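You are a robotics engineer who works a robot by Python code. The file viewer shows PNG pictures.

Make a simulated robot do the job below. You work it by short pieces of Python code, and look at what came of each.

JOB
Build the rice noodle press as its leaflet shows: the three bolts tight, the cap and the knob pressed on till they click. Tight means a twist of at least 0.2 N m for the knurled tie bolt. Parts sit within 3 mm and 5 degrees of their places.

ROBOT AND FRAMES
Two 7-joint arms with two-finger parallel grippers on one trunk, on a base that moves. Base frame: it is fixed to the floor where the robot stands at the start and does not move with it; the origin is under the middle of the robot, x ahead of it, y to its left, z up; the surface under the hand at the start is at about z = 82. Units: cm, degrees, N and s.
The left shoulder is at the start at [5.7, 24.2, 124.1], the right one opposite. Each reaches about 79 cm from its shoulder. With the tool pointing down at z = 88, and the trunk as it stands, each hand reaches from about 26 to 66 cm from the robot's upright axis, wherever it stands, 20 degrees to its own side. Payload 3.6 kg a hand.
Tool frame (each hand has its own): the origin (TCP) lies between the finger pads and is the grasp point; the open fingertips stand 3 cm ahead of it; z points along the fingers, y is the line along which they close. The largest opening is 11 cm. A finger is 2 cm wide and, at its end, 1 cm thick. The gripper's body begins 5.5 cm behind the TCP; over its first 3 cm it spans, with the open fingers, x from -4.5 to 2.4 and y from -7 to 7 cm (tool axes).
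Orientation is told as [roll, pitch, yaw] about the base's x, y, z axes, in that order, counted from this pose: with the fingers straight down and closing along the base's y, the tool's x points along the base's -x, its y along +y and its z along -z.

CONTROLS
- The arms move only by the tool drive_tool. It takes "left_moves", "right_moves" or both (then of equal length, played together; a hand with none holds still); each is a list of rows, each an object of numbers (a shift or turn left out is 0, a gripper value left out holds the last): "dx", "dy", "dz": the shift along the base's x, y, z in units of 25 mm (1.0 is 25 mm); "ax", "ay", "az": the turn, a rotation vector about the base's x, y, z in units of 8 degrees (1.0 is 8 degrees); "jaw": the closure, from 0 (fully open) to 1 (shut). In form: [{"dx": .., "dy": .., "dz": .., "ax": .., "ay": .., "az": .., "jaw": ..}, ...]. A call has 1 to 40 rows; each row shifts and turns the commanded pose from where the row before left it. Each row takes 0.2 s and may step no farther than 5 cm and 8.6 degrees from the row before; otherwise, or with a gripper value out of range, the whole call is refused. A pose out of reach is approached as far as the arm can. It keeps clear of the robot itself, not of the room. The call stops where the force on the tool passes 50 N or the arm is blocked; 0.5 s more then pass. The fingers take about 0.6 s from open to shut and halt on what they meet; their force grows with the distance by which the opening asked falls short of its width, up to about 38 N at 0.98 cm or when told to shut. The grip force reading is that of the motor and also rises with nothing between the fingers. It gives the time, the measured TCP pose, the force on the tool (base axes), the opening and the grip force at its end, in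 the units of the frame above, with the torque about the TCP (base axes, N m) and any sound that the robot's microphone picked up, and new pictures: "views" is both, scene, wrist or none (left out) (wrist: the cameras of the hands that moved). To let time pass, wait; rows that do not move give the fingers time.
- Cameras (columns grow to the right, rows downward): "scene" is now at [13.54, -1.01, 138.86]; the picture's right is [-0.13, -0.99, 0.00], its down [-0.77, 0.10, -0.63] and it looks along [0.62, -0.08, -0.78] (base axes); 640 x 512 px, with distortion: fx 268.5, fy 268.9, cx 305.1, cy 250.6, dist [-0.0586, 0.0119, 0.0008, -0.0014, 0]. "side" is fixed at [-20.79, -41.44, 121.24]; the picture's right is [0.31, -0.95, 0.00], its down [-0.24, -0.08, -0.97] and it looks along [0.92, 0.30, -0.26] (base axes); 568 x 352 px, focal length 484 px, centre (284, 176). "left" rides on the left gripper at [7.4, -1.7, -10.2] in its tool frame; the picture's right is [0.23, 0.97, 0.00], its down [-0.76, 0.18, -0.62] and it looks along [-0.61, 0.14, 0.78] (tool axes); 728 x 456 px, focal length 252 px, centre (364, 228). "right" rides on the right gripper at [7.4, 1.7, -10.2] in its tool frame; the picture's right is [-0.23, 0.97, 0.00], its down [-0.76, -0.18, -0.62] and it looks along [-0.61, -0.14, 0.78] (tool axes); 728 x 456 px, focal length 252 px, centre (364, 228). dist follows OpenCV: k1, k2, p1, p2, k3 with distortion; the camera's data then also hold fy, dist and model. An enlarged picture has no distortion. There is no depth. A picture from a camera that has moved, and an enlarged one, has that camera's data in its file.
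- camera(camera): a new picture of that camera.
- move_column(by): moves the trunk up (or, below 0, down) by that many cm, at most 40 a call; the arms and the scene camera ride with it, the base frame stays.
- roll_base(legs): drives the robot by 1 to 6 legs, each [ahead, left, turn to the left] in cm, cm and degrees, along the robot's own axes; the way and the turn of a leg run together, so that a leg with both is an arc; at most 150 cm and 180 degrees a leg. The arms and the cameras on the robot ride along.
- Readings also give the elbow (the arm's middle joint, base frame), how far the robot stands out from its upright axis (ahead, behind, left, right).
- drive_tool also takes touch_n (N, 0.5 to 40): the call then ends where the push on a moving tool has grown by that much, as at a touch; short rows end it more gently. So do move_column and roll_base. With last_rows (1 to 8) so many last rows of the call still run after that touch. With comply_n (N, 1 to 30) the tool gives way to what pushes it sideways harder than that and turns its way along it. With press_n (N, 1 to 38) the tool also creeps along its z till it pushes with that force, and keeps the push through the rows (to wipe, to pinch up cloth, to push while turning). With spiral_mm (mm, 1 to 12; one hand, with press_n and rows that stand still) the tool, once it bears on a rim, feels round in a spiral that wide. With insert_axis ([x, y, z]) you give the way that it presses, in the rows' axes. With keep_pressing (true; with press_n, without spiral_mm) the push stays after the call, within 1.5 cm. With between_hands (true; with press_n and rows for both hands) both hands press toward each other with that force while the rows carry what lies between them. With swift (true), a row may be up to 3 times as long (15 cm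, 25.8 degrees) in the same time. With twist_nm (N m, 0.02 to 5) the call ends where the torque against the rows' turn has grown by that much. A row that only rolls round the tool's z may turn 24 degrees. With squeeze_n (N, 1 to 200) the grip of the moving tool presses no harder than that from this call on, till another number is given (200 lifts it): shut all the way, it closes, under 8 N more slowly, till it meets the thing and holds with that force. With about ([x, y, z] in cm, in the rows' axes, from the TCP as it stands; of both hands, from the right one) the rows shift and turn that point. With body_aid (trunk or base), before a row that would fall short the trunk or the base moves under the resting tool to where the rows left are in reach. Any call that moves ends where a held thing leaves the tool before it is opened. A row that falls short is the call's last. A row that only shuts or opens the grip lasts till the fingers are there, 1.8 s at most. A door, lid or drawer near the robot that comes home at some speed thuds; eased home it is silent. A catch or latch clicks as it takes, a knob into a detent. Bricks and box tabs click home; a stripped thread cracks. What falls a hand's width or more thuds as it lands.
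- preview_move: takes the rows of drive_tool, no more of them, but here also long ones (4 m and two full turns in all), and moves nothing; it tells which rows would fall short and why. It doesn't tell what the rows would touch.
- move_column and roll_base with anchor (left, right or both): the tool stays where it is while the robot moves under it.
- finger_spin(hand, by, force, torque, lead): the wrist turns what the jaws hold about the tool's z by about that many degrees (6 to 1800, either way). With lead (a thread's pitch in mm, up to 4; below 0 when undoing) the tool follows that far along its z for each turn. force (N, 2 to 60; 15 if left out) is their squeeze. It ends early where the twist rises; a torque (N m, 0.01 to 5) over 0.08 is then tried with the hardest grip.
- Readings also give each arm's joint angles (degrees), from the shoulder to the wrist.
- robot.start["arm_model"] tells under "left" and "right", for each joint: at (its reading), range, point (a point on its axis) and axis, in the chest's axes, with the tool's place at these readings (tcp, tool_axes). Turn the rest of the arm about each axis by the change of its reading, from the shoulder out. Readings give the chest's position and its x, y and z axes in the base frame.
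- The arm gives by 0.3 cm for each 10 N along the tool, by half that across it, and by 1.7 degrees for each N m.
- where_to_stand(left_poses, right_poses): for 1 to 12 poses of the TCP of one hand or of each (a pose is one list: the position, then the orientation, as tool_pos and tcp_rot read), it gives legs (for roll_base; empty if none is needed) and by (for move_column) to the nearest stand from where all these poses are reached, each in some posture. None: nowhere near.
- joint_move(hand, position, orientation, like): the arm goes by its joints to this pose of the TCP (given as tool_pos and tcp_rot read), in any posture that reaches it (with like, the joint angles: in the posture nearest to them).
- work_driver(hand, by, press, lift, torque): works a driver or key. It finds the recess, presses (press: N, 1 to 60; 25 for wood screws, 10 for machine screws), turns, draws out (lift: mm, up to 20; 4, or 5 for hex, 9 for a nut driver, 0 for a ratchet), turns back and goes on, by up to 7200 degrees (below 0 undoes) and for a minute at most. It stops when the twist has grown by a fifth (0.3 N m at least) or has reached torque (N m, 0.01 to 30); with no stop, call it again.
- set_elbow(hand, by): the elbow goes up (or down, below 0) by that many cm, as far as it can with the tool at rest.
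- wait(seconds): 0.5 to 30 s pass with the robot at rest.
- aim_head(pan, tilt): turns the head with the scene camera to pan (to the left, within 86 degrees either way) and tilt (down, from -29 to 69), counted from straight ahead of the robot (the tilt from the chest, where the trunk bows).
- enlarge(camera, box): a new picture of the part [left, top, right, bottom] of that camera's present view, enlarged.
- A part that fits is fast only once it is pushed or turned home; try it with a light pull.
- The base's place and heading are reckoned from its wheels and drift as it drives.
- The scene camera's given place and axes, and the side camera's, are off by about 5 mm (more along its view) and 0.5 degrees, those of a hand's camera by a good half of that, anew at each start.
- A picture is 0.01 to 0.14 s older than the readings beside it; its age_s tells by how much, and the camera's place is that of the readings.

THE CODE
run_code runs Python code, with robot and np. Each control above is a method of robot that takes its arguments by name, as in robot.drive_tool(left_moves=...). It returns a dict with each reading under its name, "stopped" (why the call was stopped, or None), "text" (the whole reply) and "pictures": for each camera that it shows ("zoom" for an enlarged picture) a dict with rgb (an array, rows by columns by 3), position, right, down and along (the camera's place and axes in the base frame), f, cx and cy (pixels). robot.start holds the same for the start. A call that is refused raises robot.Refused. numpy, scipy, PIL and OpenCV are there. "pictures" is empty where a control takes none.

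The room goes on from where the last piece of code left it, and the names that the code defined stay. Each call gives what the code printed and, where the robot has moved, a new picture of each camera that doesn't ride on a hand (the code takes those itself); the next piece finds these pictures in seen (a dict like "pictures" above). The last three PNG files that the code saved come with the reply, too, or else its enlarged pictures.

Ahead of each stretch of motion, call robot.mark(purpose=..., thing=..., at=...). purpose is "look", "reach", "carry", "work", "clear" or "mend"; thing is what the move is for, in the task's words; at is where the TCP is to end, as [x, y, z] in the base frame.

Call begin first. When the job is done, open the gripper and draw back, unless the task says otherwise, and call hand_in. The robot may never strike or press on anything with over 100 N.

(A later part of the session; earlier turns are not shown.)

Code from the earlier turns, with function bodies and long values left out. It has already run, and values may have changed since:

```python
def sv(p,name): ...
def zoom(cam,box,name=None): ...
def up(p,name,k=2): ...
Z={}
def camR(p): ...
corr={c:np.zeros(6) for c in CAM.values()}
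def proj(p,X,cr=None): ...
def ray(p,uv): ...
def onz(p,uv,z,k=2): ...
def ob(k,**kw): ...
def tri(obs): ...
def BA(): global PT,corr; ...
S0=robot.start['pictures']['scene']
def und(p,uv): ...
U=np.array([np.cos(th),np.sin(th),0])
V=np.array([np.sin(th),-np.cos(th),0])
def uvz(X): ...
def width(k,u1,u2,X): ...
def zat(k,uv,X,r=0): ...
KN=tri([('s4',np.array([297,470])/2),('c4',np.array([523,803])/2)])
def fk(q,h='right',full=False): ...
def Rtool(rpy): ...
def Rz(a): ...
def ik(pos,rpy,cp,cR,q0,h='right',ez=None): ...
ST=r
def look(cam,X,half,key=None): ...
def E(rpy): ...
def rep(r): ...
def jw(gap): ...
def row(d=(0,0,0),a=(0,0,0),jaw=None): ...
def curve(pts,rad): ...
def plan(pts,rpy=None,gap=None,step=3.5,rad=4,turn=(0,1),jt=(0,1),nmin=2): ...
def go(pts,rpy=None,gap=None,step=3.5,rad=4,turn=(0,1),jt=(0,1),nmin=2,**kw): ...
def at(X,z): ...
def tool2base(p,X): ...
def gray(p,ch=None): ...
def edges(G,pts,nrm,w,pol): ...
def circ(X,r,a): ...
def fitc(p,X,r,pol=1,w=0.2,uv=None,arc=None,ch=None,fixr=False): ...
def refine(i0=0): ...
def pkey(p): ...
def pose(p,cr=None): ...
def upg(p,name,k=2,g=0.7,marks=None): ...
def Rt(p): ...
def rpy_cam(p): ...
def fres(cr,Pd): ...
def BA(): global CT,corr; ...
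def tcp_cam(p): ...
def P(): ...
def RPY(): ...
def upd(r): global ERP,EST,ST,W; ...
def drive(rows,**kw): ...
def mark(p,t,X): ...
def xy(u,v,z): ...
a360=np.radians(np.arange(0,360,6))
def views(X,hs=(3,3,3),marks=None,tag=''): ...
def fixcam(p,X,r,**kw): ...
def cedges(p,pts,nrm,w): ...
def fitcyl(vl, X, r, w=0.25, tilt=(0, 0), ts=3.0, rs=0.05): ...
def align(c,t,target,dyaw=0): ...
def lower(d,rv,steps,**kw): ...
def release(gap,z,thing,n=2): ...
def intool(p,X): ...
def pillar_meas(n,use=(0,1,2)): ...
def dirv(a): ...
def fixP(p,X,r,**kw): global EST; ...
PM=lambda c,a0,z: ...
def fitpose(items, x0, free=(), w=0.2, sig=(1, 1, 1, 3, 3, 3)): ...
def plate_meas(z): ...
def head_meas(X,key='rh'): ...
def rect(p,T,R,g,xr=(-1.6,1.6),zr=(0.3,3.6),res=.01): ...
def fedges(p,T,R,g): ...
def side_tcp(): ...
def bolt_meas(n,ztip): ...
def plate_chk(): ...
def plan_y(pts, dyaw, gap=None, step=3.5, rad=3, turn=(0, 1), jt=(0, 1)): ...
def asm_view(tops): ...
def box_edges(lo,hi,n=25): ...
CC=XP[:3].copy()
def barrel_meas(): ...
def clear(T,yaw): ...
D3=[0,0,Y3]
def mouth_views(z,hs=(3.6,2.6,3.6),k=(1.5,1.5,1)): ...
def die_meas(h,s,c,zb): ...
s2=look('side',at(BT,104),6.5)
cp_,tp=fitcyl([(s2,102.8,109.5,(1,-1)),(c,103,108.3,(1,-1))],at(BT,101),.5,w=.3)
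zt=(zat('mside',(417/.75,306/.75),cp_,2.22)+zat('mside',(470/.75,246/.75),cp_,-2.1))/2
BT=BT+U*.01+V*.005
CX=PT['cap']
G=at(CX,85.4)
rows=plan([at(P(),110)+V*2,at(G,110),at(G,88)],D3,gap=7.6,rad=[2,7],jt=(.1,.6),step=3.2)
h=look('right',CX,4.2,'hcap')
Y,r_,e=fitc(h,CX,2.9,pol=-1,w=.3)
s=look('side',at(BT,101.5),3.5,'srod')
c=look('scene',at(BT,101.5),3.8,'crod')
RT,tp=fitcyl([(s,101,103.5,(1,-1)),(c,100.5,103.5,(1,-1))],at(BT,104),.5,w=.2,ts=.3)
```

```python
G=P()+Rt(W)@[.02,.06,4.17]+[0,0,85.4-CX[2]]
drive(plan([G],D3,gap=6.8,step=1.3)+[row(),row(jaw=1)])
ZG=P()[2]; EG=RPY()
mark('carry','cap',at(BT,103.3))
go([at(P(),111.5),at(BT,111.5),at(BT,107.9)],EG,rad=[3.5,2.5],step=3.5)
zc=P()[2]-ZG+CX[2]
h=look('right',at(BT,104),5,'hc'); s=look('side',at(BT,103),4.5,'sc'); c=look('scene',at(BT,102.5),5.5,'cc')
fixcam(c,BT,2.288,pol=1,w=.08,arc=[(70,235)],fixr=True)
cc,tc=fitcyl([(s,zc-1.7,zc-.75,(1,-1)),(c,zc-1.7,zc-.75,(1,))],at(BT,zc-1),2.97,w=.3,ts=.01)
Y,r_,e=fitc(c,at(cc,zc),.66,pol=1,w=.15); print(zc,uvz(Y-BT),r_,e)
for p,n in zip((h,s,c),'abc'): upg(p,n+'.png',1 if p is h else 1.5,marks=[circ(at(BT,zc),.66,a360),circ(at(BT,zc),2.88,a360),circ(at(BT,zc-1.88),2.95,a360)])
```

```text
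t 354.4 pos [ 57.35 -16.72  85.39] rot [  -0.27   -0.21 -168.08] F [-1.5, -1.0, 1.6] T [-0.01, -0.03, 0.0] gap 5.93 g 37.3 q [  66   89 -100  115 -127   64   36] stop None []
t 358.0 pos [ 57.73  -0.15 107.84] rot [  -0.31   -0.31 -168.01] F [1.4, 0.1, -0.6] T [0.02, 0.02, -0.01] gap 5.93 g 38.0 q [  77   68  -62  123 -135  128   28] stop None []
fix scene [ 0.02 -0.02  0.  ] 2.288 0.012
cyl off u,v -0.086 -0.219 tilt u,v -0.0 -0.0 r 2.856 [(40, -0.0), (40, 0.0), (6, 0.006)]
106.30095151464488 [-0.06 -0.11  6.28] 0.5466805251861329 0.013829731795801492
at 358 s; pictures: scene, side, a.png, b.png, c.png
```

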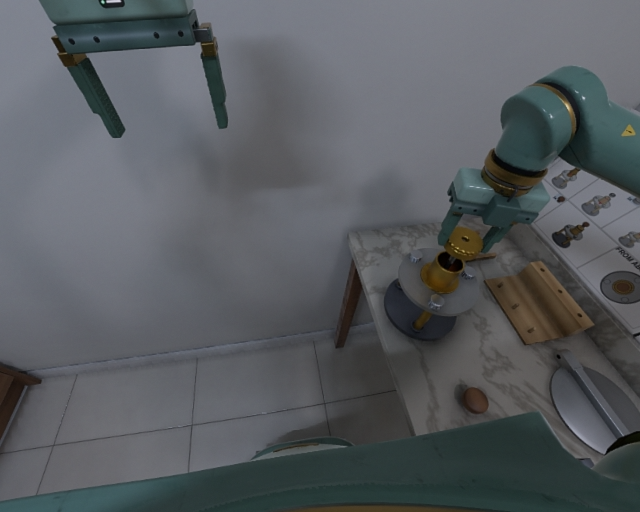

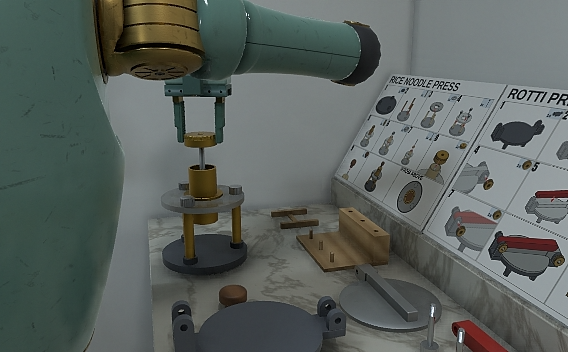

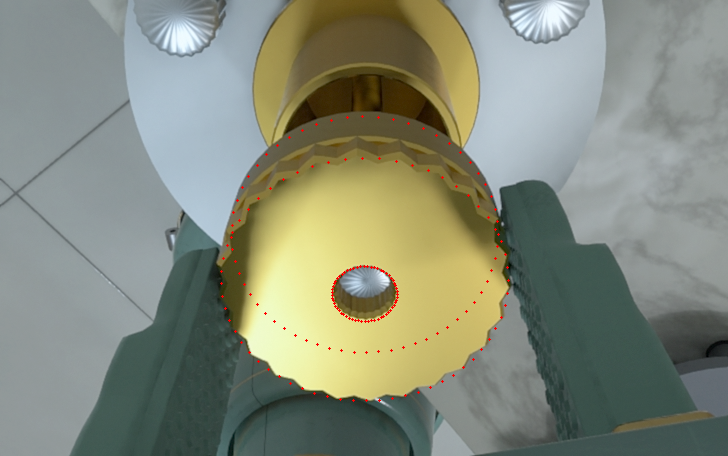

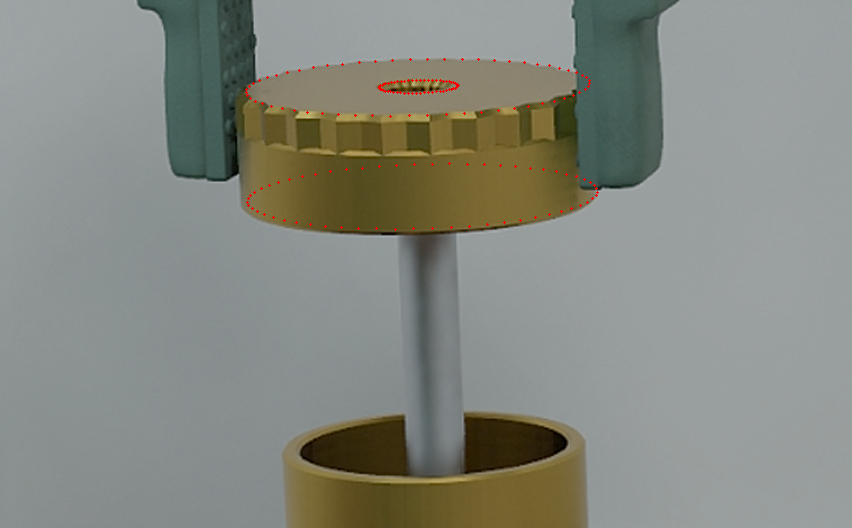

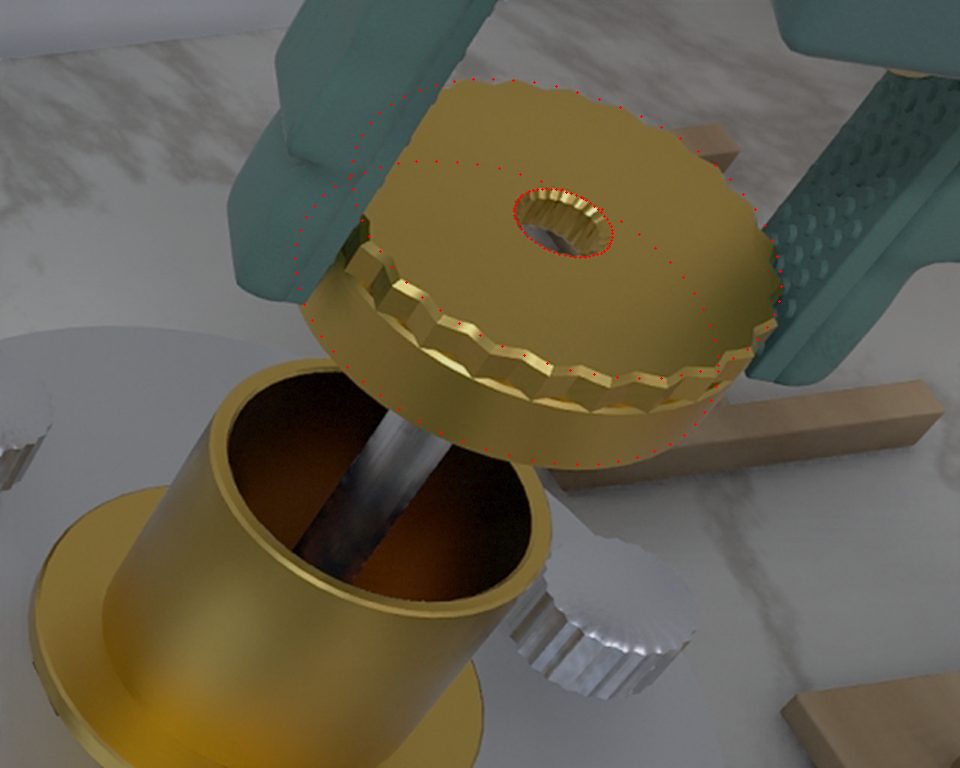

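```python
def fix3(h):
    its=[(h,at(CC-BT,94.56-100),7.77,[(-110,-75),(85,125)]),(h,(0,0,.05),2.35,[(-45,55)]),(h,(0,0,95.05-100),3.66,[(-85,-45),(55,95)])]
    x=fitpose(its,np.r_[at(BT,100),0,0,0],sig=(1,1,.1,.001,.001,.001),w=.18); d=at(BT,100)-x[:3]
    k=corr.get(pkey(h),np.zeros(6)).copy(); k[:3]+=d; corr[pkey(h)]=k; print('fix3',d)
fixcam(h,at(BT,100.05),2.35,pol=1,w=.2,arc=[(-45,55)],fixr=True); fix3(h)
X=tri([('sc',np.array([411.5,87.5])/1.5),('cc',np.array([561.5,224.5])/1.5),('hc',np.array([364.5,294.5]))]); print(uvz(X-BT),intool(h,X),tcp_cam(h)-BT,uvz(tcp_cam(h)-BT))
Y,r_,e=fitc(h,X,.66,pol=1,w=.08); print(uvz(Y-BT),r_,e)
Y,r_,e=fitc(c,X,2.87,pol=-1,ch='gold',w=.15,arc=[(-70,45)],fixr=True); print(uvz(Y-BT),r_,e)
cc,tc=fitcyl([(s,zc-1.7,zc-.75,(1,)),(s,zc-1.75,zc-1.65,(-1,))],at(X,zc-1),2.95,w=.1,ts=.01,rs=.005)
```

```text
fix right [-0.09  0.04  0.  ] 2.35 0.005
fit [(38, 0.006), (50, 0.008), (40, 0.02)]
fix3 [-0.01 -0.01 -0.04]
[-0.04 -0.09  6.29] [ 0.05 -0.02  1.39] [-0.11  0.02  7.67] [-0.09 -0.08  7.67]
[-0.01 -0.04  6.29] 0.6400646482657868 0.006597946330587301
[-0.03 -0.06  6.29] 2.87 0.024315852890412604
cyl off u,v -1.284 -0.132 tilt u,v 0.0 -0.0 r 2.95 [(40, -0.001), (40, 0.002)]
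at 358 s; pictures: none, as the robot has not moved
```

```python
lower(U*.04+V*.11,np.zeros(3),[.4,.4,.35,.3,.3,.3,.4,.5,.5,.4,.3,.25,.2,.2,.2,.2,.15,.15,.15,.12,.12],touch_n=4)
s=look('side',at(BT,101),3.5,'sc2'); upg(s,'a.png',1.5)
```

```text
t 362.5 pos [ 57.9   -0.23 102.51] rot [  -0.25   -0.29 -168.04] F [-0.3, -0.3, -0.9] T [0.0, 0.07, -0.01] gap 5.93 g 38.4 q [  69   69  -63  123 -137  118   33] stop stopped in row 20 (right hand): the force on the tool changed by as much as was asked; the commanded pose now lies on the row's line, as far along as the tool got ["stopped in row 20 (right hand): the force on the tool changed by as much as was asked; the commanded pose now lies on the row's line, as far along as the tool got"]
at 362 s; pictures: scene, side, a.png
```

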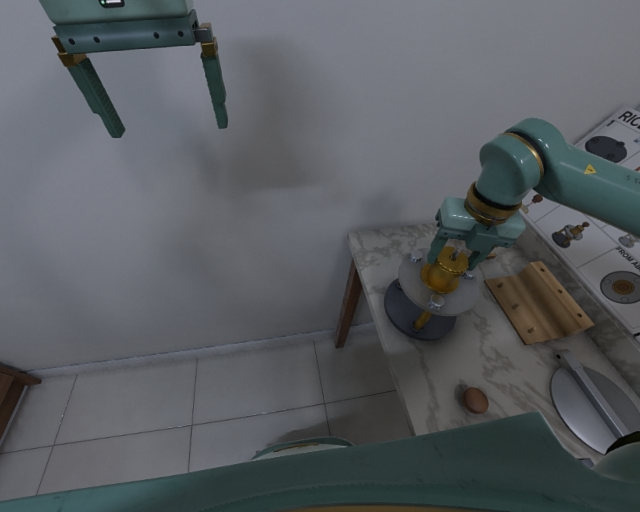

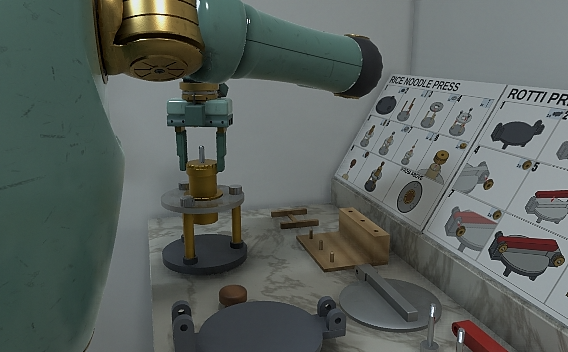

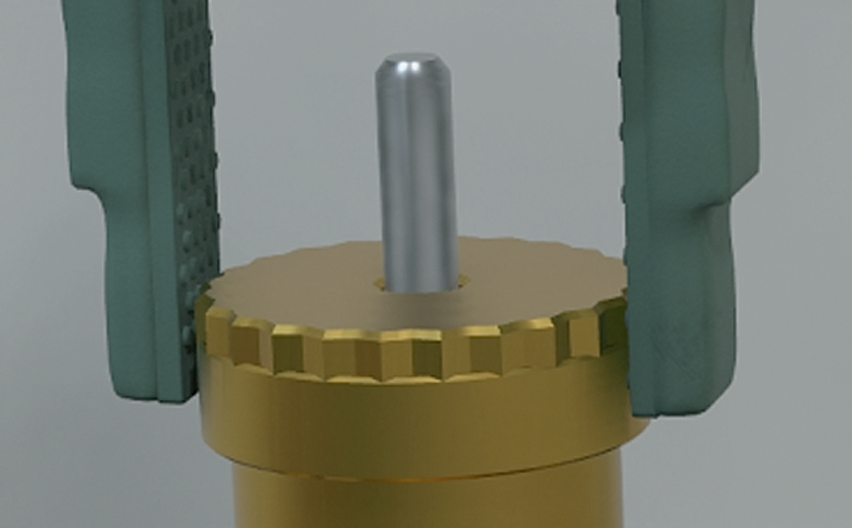

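```python
mark('work','cap',at(P(),102.2))
drive([row([0,0,-.12])]*12,touch_n=28)
s=look('side',at(BT,101),3.5,'sc3'); upg(s,'a.png',1.5)
```

```text
t 365.1 pos [ 57.77  -0.25 102.15] rot [  -0.21    0.13 -167.99] F [-1.2, -1.4, 24.6] T [-0.07, 0.0, 0.02] gap 5.98 g 37.7 q [  68   69  -64  123 -138  117   33] stop None ['heard: snap']
at 365 s; pictures: scene, side, a.png
```

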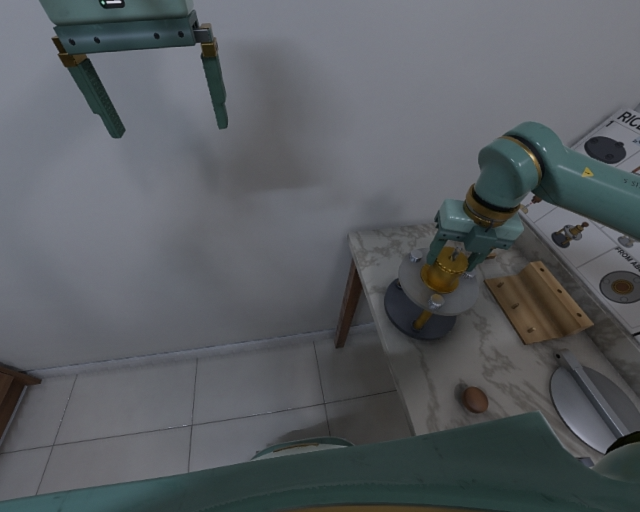

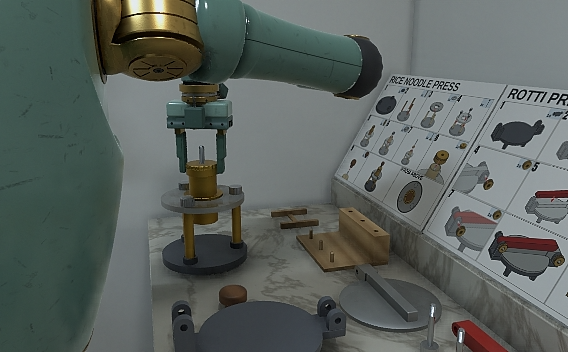

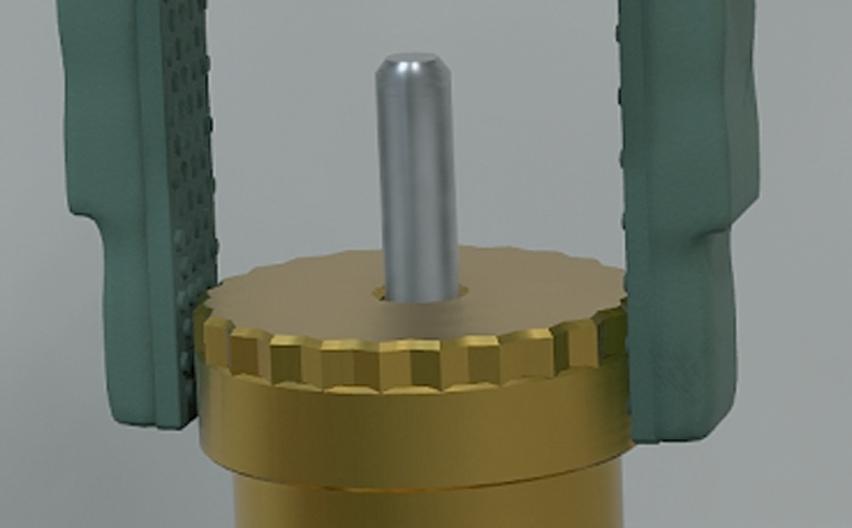

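```python
drive([row([0,0,.35]),row([0,0,.35]),row([0,0,.23]),row(),row()])
s=look('side',at(BT,99),5.6,'sc4'); upg(s,'a.png',1.5,marks=[circ(at(BT,95.05),3.66,a360)])
```

```text
t 366.2 pos [ 57.78  -0.27 102.08] rot [  -0.31   -0.02 -168.02] F [-2.1, 2.6, 3.2] T [-0.02, -0.08, -0.04] gap 5.92 g 38.5 q [  68   69  -63  123 -137  117   33] stop None []
at 366 s; pictures: scene, side, a.png
```

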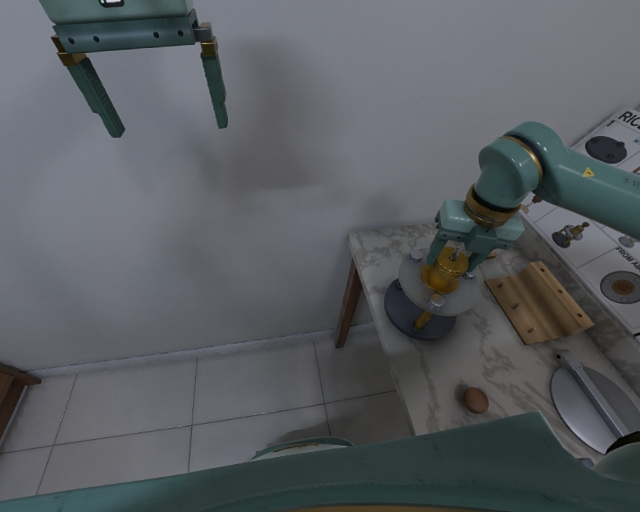

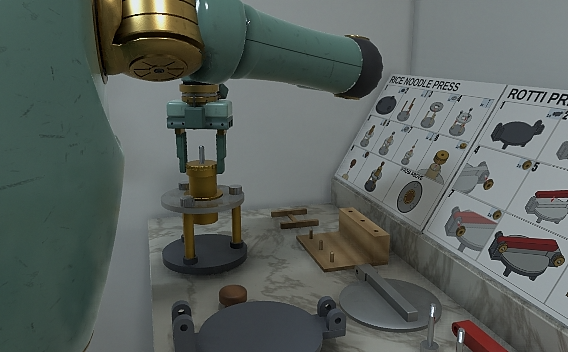

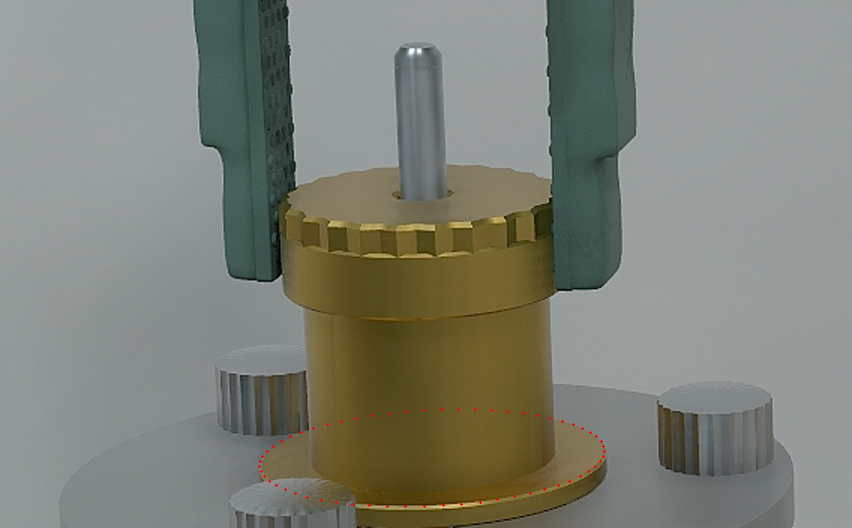

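```python
drive([row([0,0,.25]),row([0,0,.2]),row(),row(),row()])
s=look('side',at(BT,99),5.6,'sc5'); upg(s,'a.png',1.5,marks=[circ(at(BT,95.05),3.66,a360)])
KN0=KN.copy()
c=look('scene',KN,6,'ck'); s=look('side',KN,7,'sk'); upg(c,'b.png',1); upg(s,'c.png',1.5)
```

```text
t 367.3 pos [ 57.9   -0.28 102.23] rot [  -0.24   -0.55 -168.14] F [-1.7, 0.8, -8.2] T [0.08, 0.08, -0.01] gap 5.92 g 37.8 q [  68   69  -63  123 -137  118   33] stop None []
at 367 s; pictures: scene, side, a.png, b.png, c.png
```

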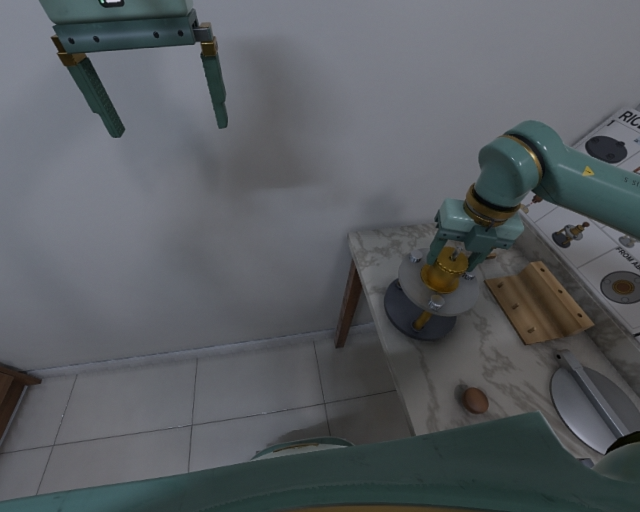

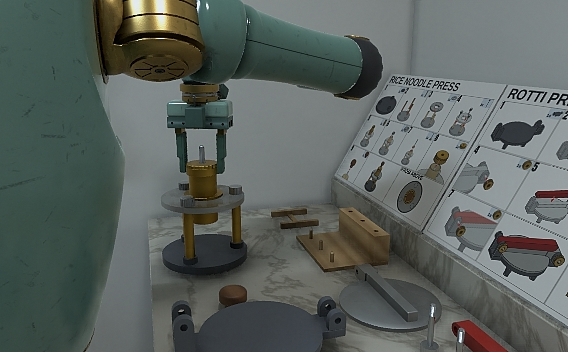

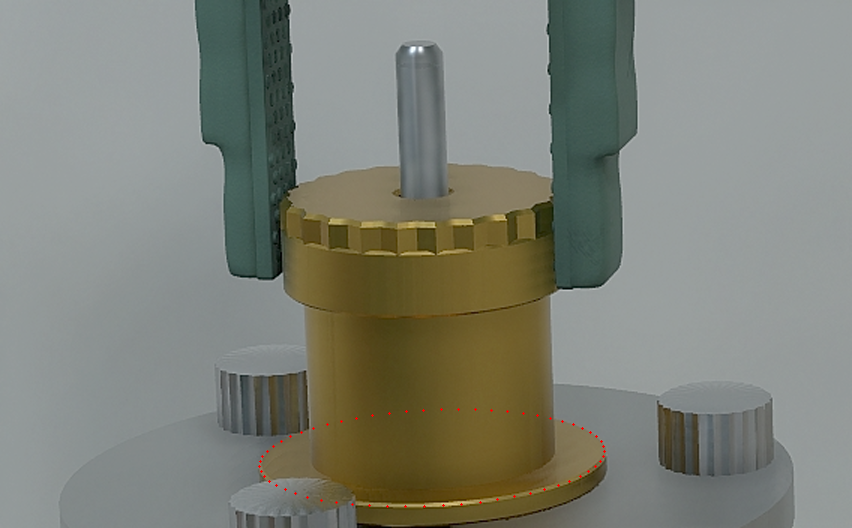

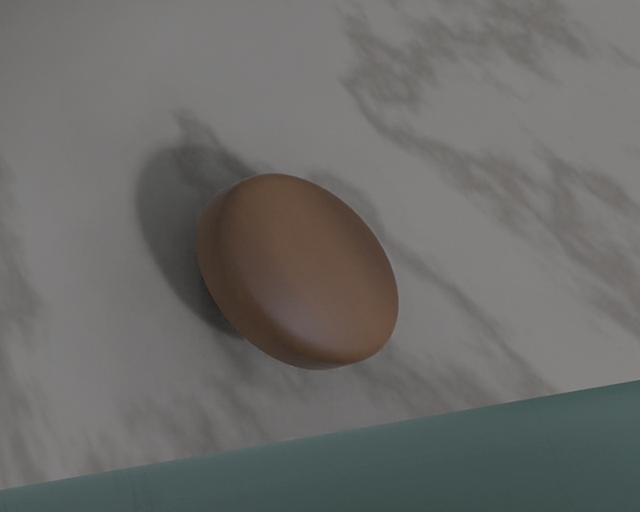

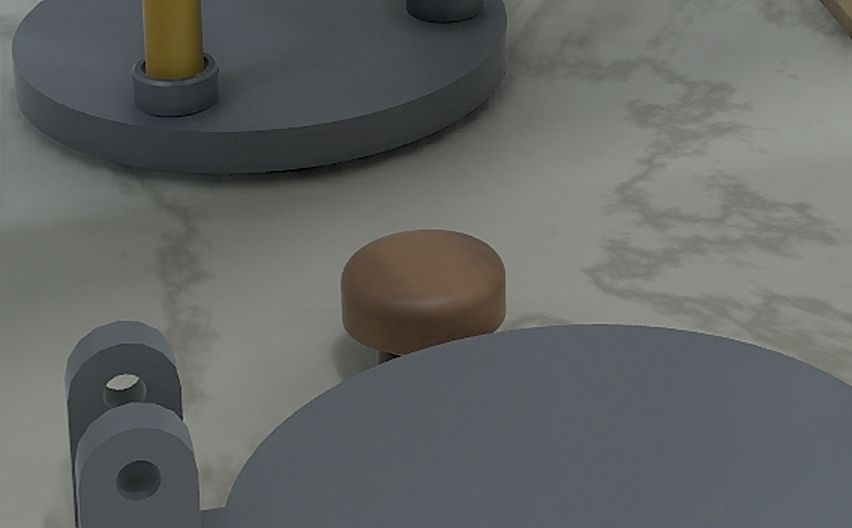

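```python
mark('clear','cap',at(P(),108))
drive([row([0,0,-.3]),row(),row(jaw=jw(7.0))]+[row([0,0,z]) for z in(.8,2.0,2.0,1.0)])
KX,t=fitcyl([(Z['sk'],83.8,84.6,(1,-1)),(Z['ck'],83.9,84.6,(1,-1))],at(KN,84.2),2.2,w=.3,ts=.01); print(KX,uvz(KX))
Q=np.array([onz(S0,und(S0,u),86,1) for u in[(352,340),(432,340),(391,302),(395,381),(365,311)]]); print([uvz(q) for q in Q],np.linalg.norm((Q-KX)[:,:2],axis=1))
G=at(KX,86.35)
rows=plan([at(P(),110)-U*2,at(G,108),at(G,89.2)],D3,gap=6.2,rad=[2,7],jt=(.3,.8),step=3.2)
print(len(rows),robot.preview_move(right_moves=rows+[row([0,0,-2.85])])['text'])
s=look('side',at(BT,99.5),5.6,'sc6'); c=look('scene',at(BT,101.5),4.5,'cc6'); upg(s,'a.png',1.5); upg(c,'b.png',1)
```

```text
t 369.3 pos [ 57.84  -0.21 107.94] rot [  -0.22   -0.03 -168.09] F [0.2, 0.2, 0.0] T [0.01, -0.03, 0.01] gap 7.03 g 0.1 q [  77   68  -62  123 -136  128   28] stop None []
cyl off u,v -0.228 -0.147 tilt u,v 0.0 -0.0 r 2.179 [(40, 0.007), (40, 0.007), (40, -0.01), (40, -0.007)]
[ 41.31 -13.13  84.2 ] [27.02 33.9  84.2 ]
[array([18.66, 28.54, 86.  ]), array([ 7.68, 40.64, 86.  ]), array([18.68, 41.34, 86.  ]), array([ 8.02, 28.73, 86.  ]), array([21.12, 35.37, 86.  ])] [ 9.93 20.48 11.18 19.69  6.08]
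15 right hand would fall short: row 6, 7, 8, 9, 10 (row 6: joint 4 at its end (1 is at the shoulder); short by 3.3 cm and 0.0 degrees; the last pose is in reach with the trunk moved by 5.0 cm; with body_aid the robot looks for a place from which the rows are in reach)
at 369 s; pictures: scene, side, a.png, b.png
```

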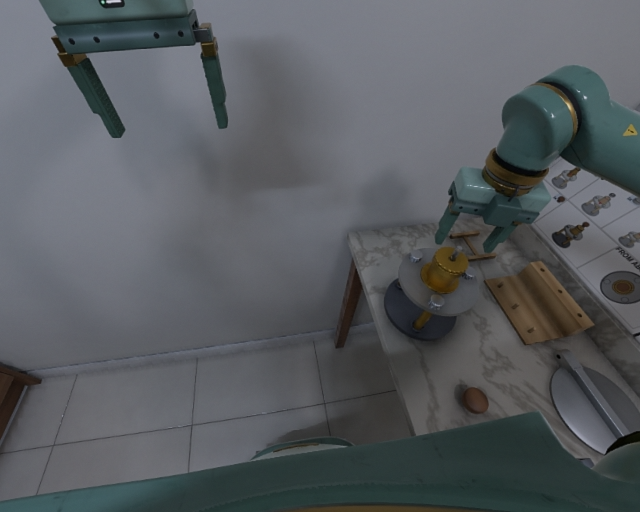

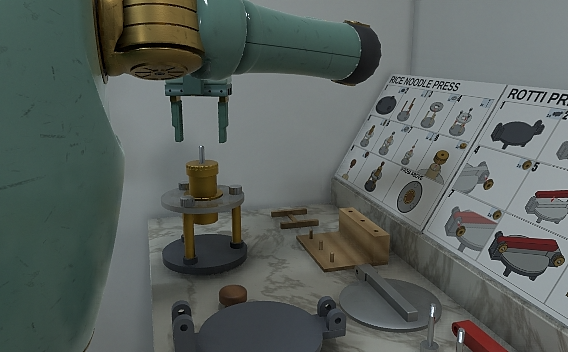

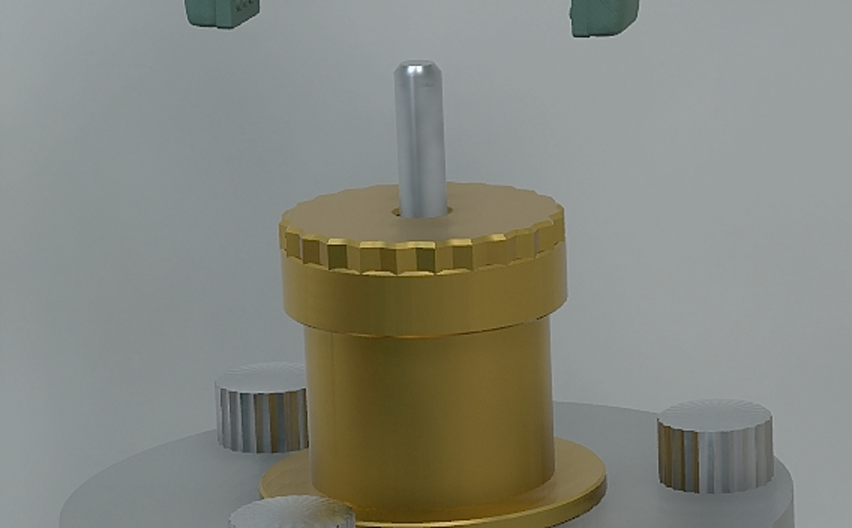

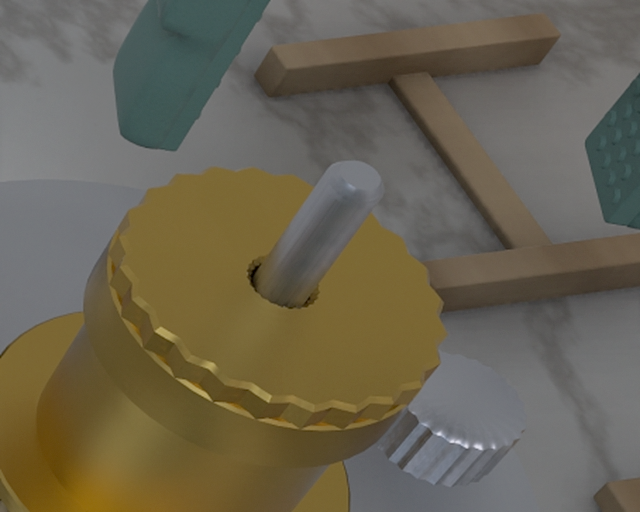

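```python
for via in ([xy(37,45,109),xy(33,42,94),at(G,90.5),at(G,88.8)],[xy(37,43,109),xy(31,39,95),at(G,91.5),at(G,88.8)]):
    rows=plan(via,D3,gap=6.2,rad=[8,6,2],jt=(.3,.8),step=3.2)
    print(len(rows),robot.preview_move(right_moves=rows+[row([0,0,-2.45])])['text'])
```

```text
16 right hand would fall short: row 13, 14 (row 13: joint 4 at its end (1 is at the shoulder); short by 2.7 cm and 0.0 degrees; the last pose is in reach with the trunk moved by 5.0 cm; with body_aid the robot looks for a place from which the rows are in reach)
15 right hand would fall short: row 10, 11, 12, 13 (row 10: joint 4 at its end (1 is at the shoulder); short by 2.6 cm and 0.0 degrees; the last pose is in reach with the trunk moved by 5.0 cm; with body_aid the robot looks for a place from which the rows are in reach)
at 369 s; pictures: scene, side
```

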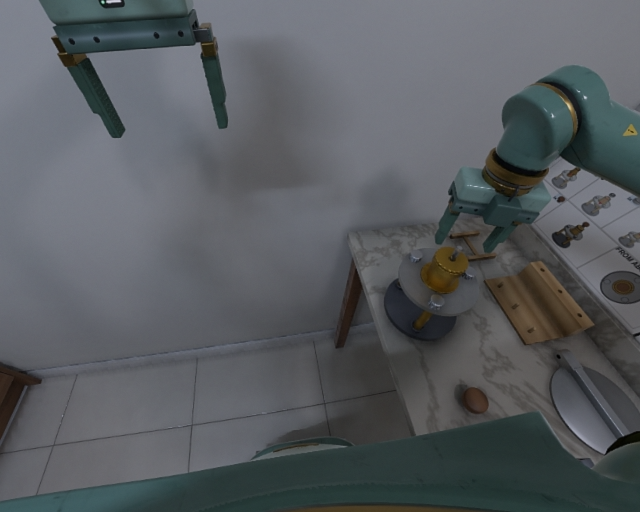

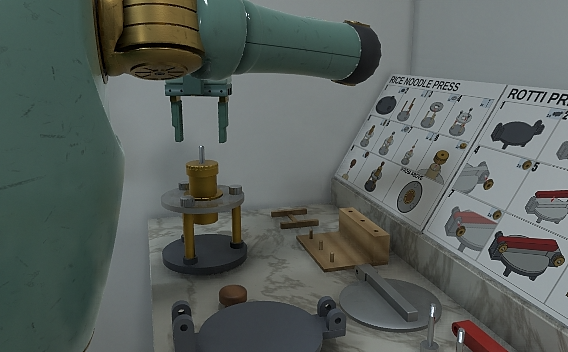

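```python
mark('reach','knob',G)
upd(robot.roll_base(legs=[[-10,0,0]]))
rows=plan([at(G,99),at(G,89.3)],D3,gap=6.2,rad=[6],jt=(.3,.8),step=3.2)
t=robot.preview_move(right_moves=rows+[row([0,0,-2.9])])['text']; print(len(rows),t)
if 'every row' in t:
    drive(rows); print(ST['right_elbow'])
    h=look('right',at(KX,84.5),4,'hk'); s=look('side',at(KX,85.5),3.5,'sk2')
    mk=[circ(at(KX,z),2.19,a360) for z in(83.65,84.8)]
    upg(h,'a.png',1.5,marks=mk); upg(s,'b.png',1.5,marks=mk+[P()+np.array([[.95*a,b*(ST['right_finger_gap']/2+.07),3] for a in(1,-1) for b in(1,-1)])@Rt(W).T])
```

```text
t 371.0 pos [ 49.67  -5.51 107.89] rot [  -0.13   -0.06 -168.17] F [-0.1, 0.4, 0.7] T [-0.02, -0.02, 0.01] gap 7.03 g 0.0 q [  77   68  -62  123 -136  128   28] stop None []
11 every row is in reach
t 373.7 pos [ 41.11 -13.21  89.26] rot [  -0.2    -0.   -168.07] F [0.4, 0.4, -0.4] T [0.05, -0.01, 0.0] gap 6.35 g 0.0 q [  43   82  -72  136 -145   85   54] stop None []
[38.62, -40.14, 119.11]
at 374 s; pictures: scene, side, a.png, b.png
```

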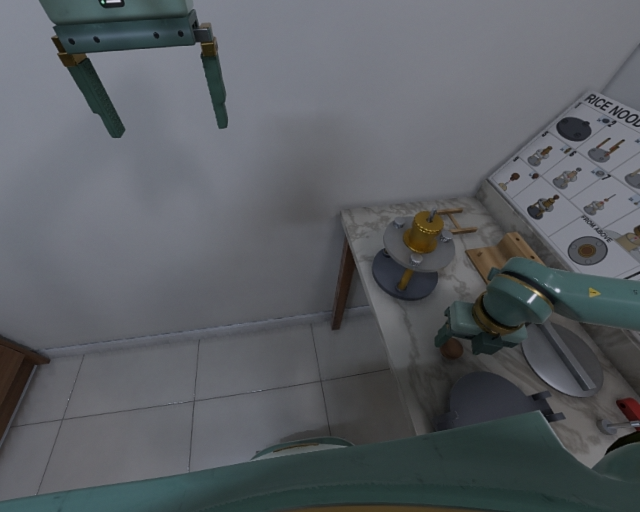

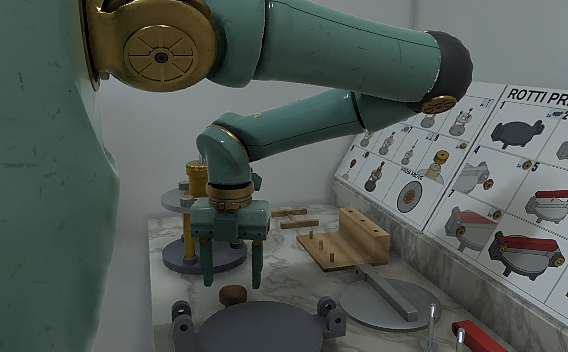

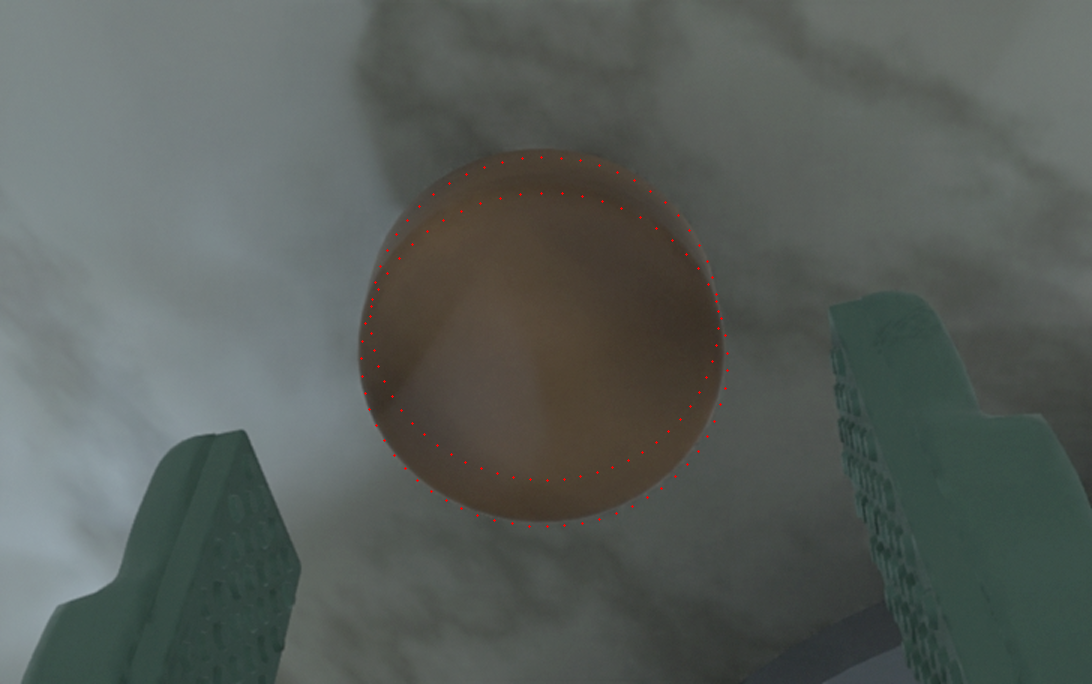

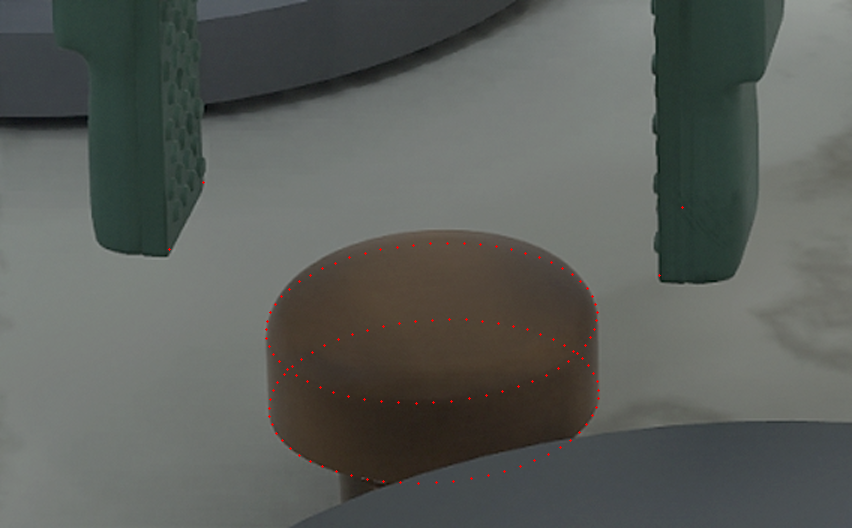

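```python
x=fitpose([(h,(0,0,-.55),2.19,[(-65,65)]),(h,(0,0,.6),2.19,[(85,275)])],np.r_[KX,0,0,0],sig=(1,1,.001,.001,.001,.001)); print(x[:3]-KX,intool(h,x[:3]))
G=at(P()+x[:3]-tcp_cam(h),86.3)
drive(plan([G],D3,gap=5.2,step=1.4)+[row(),row(jaw=1)])
ZG=P()[2]; EG=RPY()
RT,tp=fitcyl([(Z['sc6'],101.6,103.6,(1,-1)),(Z['cc6'],101.3,103.6,(1,-1))],at(BT,104),.5,w=.2,ts=.1)
mark('carry','knob',at(RT,107))
rows=plan([at(P(),97),xy(37,33,112),at(RT,112),at(RT,109.0)],EG,rad=[5,6,2.2],step=3.3)
t=robot.preview_move(right_moves=rows)['text']; print(t)
if 'every row' in t and ST['right_finger_gap']>4:
    drive(rows)
    h=look('right',at(RT,105),4.6,'hk2'); s=look('side',at(RT,104.7),4,'sk3'); c=look('scene',at(RT,103.7),5,'ck3')
    zk=P()[2]-ZG+82
    mk=[circ(at(RT,zk+z),r_,a360) for z,r_ in((0,1.2),(1.65,2.19),(2.8,2.19))]+[circ(RT,.37,a360[::2])]
    for p,n in zip((h,s,c),'abc'): upg(p,n+'.png',1.5,marks=mk)
```

```text
fit [(65, 0.003), (95, 0.01)]
[0.1  0.04 0.  ] [ 0.27 -0.01  5.  ]
t 375.7 pos [ 41.5  -13.16  86.3 ] rot [  -0.09   -0.05 -167.74] F [0.5, 0.3, -0.9] T [0.02, 0.0, -0.02] gap 4.23 g 37.7 q [  40   79  -74  131 -148   81   54] stop None []
cyl off u,v -0.048 0.03 tilt u,v -0.0 -0.01 r 0.496 [(40, -0.004), (40, -0.005), (40, 0.005), (40, 0.005)]
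every row is in reach
t 379.2 pos [ 57.73  -0.06 109.13] rot [  -0.17   -0.04 -167.65] F [0.2, 0.0, -0.4] T [0.02, -0.01, 0.01] gap 4.23 g 37.9 q [  86   55  -68   99 -142  131   15] stop None []
at 379 s; pictures: scene, side, a.png, b.png, c.png
```

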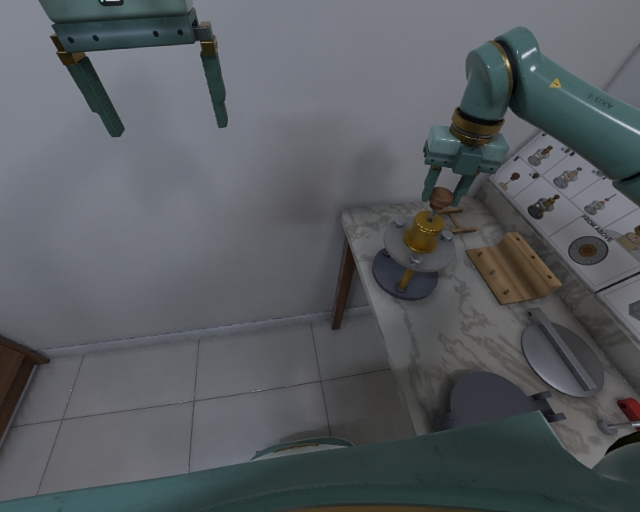

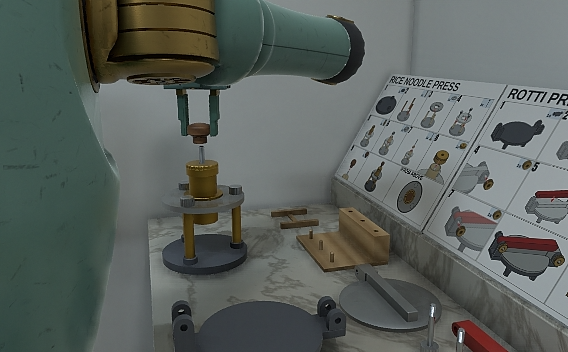

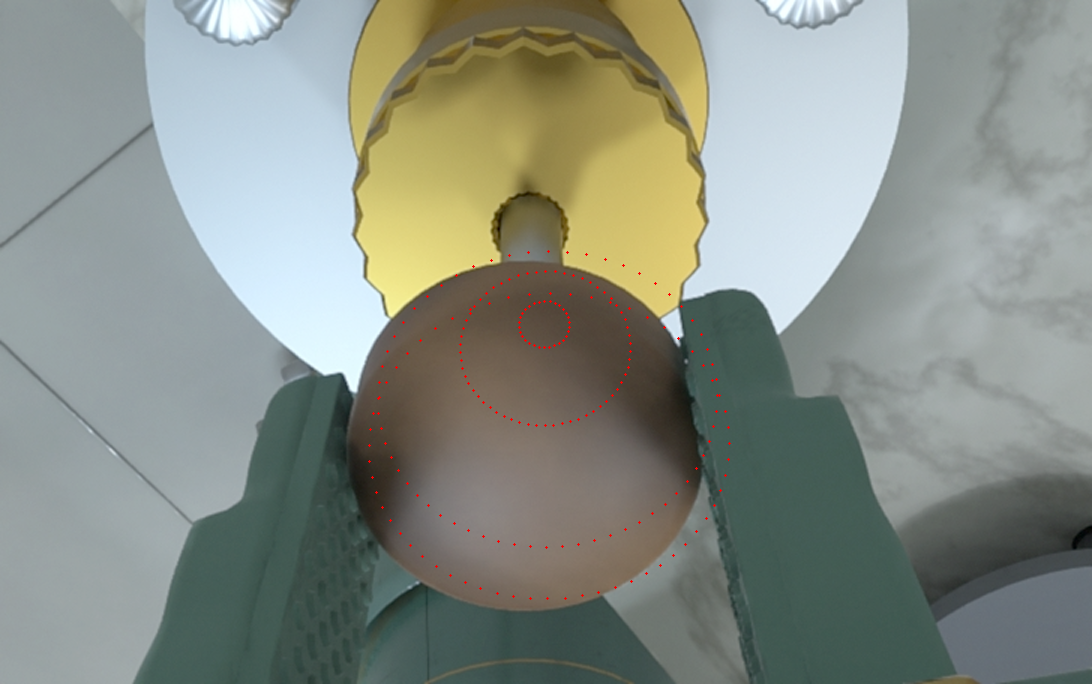

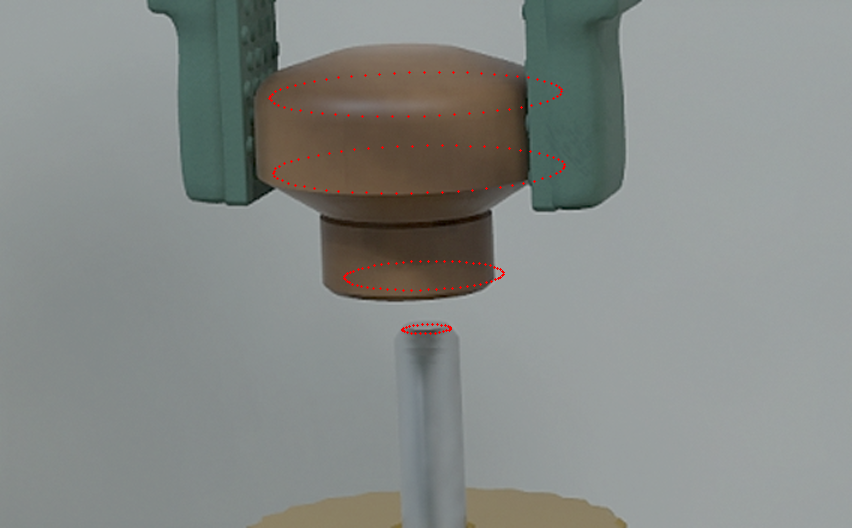

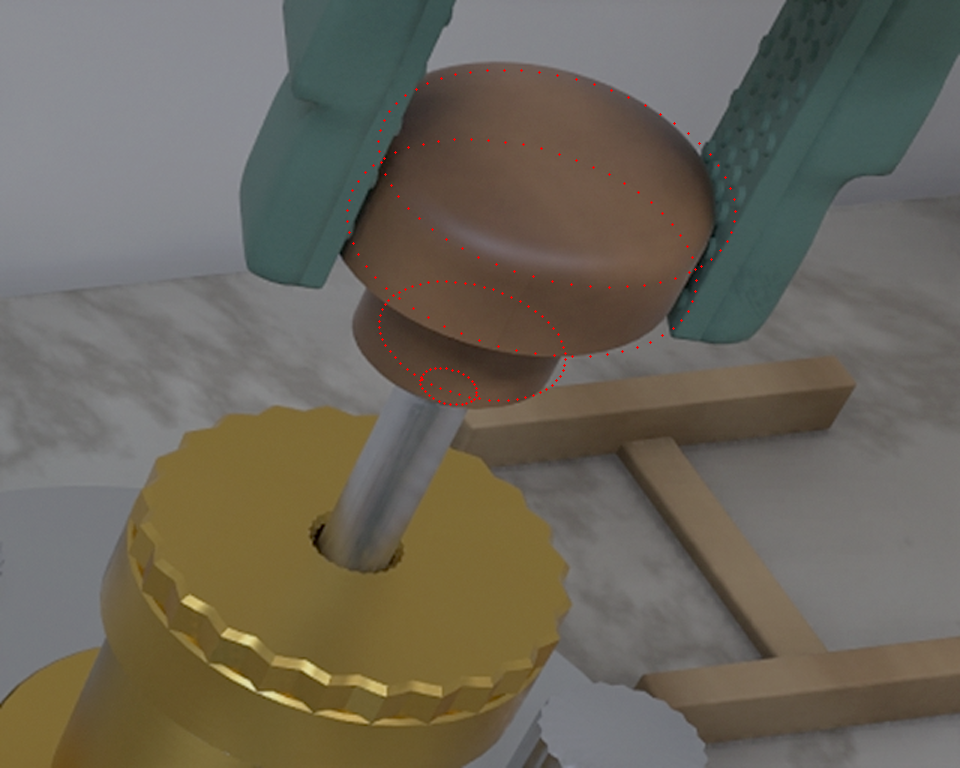

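```python
x=fitpose([(h,at(CC-BT,94.56-100),7.77,[(-105,-72),(80,130)]),(h,(0,0,95.05-100),3.66,[(-80,-45),(55,85)]),(h,(0,0,.8),.66,[(-110,110)])],np.r_[at(BT,100)-V*.12,0,0,0],sig=(1,1,.1,.001,.001,.001),w=.22); d=at(BT,100)-x[:3]
corr[pkey(h)]=np.r_[d,0,0,0]; print(d)
fixcam(c,at(BT,100.8),.66,pol=1,w=.25,arc=[(50,290)],fixr=True)
r1,_=fitcyl([(s,101.6,103.6,(1,-1)),(c,101.3,103.2,(1,-1))],RT,.5,w=.2,ts=.01)
zb=zat('sk3',(408/.75,301/.75),RT,1.15); print(zk,zb)
k1,_=fitcyl([(s,zb+.25,zb+.95,(1,-1)),(c,zb+.25,zb+.6,(1,-1))],at(RT-V*.22,zb),1.29,w=.2,ts=.01); print('knob-rod',uvz(k1-r1))
x=fitpose([(h,(0,0,-.55),2.19,[(-65,65)]),(h,(0,0,.6),2.19,[(100,260)])],np.r_[at(k1,tcp_cam(h)[2]-2.1),0,0,0],sig=(1,1,.001,.001,.001,.001)); print(uvz(x[:3]-RT),intool(h,x[:3]))
```

```text
fit [(41, 0.003), (28, 0.029), (28, 0.014)]
[-0.13 -0.16 -0.08]
fix scene [-0.21 -0.08  0.  ] 0.66 0.009
cyl off u,v 0.053 0.007 tilt u,v 0.0 -0.0 r 0.494 [(40, -0.005), (40, -0.004), (40, 0.005), (40, 0.005)]
104.83530735288426 104.65750462451676
cyl off u,v -0.124 -0.027 tilt u,v 0.0 0.0 r 1.298 [(40, -0.003), (40, -0.004), (40, -0.0), (35, 0.0)]
knob-rod [-0.18 -0.25  0.66]
fit [(65, 0.003), (79, 0.015)]
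[-0.17 -0.26  2.89] [-0.08 -0.01  2.1 ]
at 379 s; pictures: none, as the robot has not moved
```

```python
lower(U*.17+V*.255,np.zeros(3),[.05,.1,.2,.2,.2,.25,.25,.25,.25,.2,.2,.2,.2,.15,.15,.15,.15],touch_n=4)
s=look('side',at(RT,103.5),4,'sk4'); upg(s,'a.png',1.5,marks=[circ(RT,.37,a360[::2])])
```

```text
t 382.0 pos [ 58.09  -0.14 107.3 ] rot [  -0.13   -0.07 -167.67] F [-0.6, 0.1, -0.8] T [0.0, 0.01, -0.03] gap 4.23 g 38.2 q [  83   55  -68   99 -142  128   16] stop stopped in row 11 (right hand): the force on the tool changed by as much as was asked; the commanded pose now lies on the row's line, as far along as the tool got ['heard: snap', "stopped in row 11 (right hand): the force on the tool changed by as much as was asked; the commanded pose now lies on the row's line, as far along as the tool got"]
at 382 s; pictures: scene, side, a.png
```

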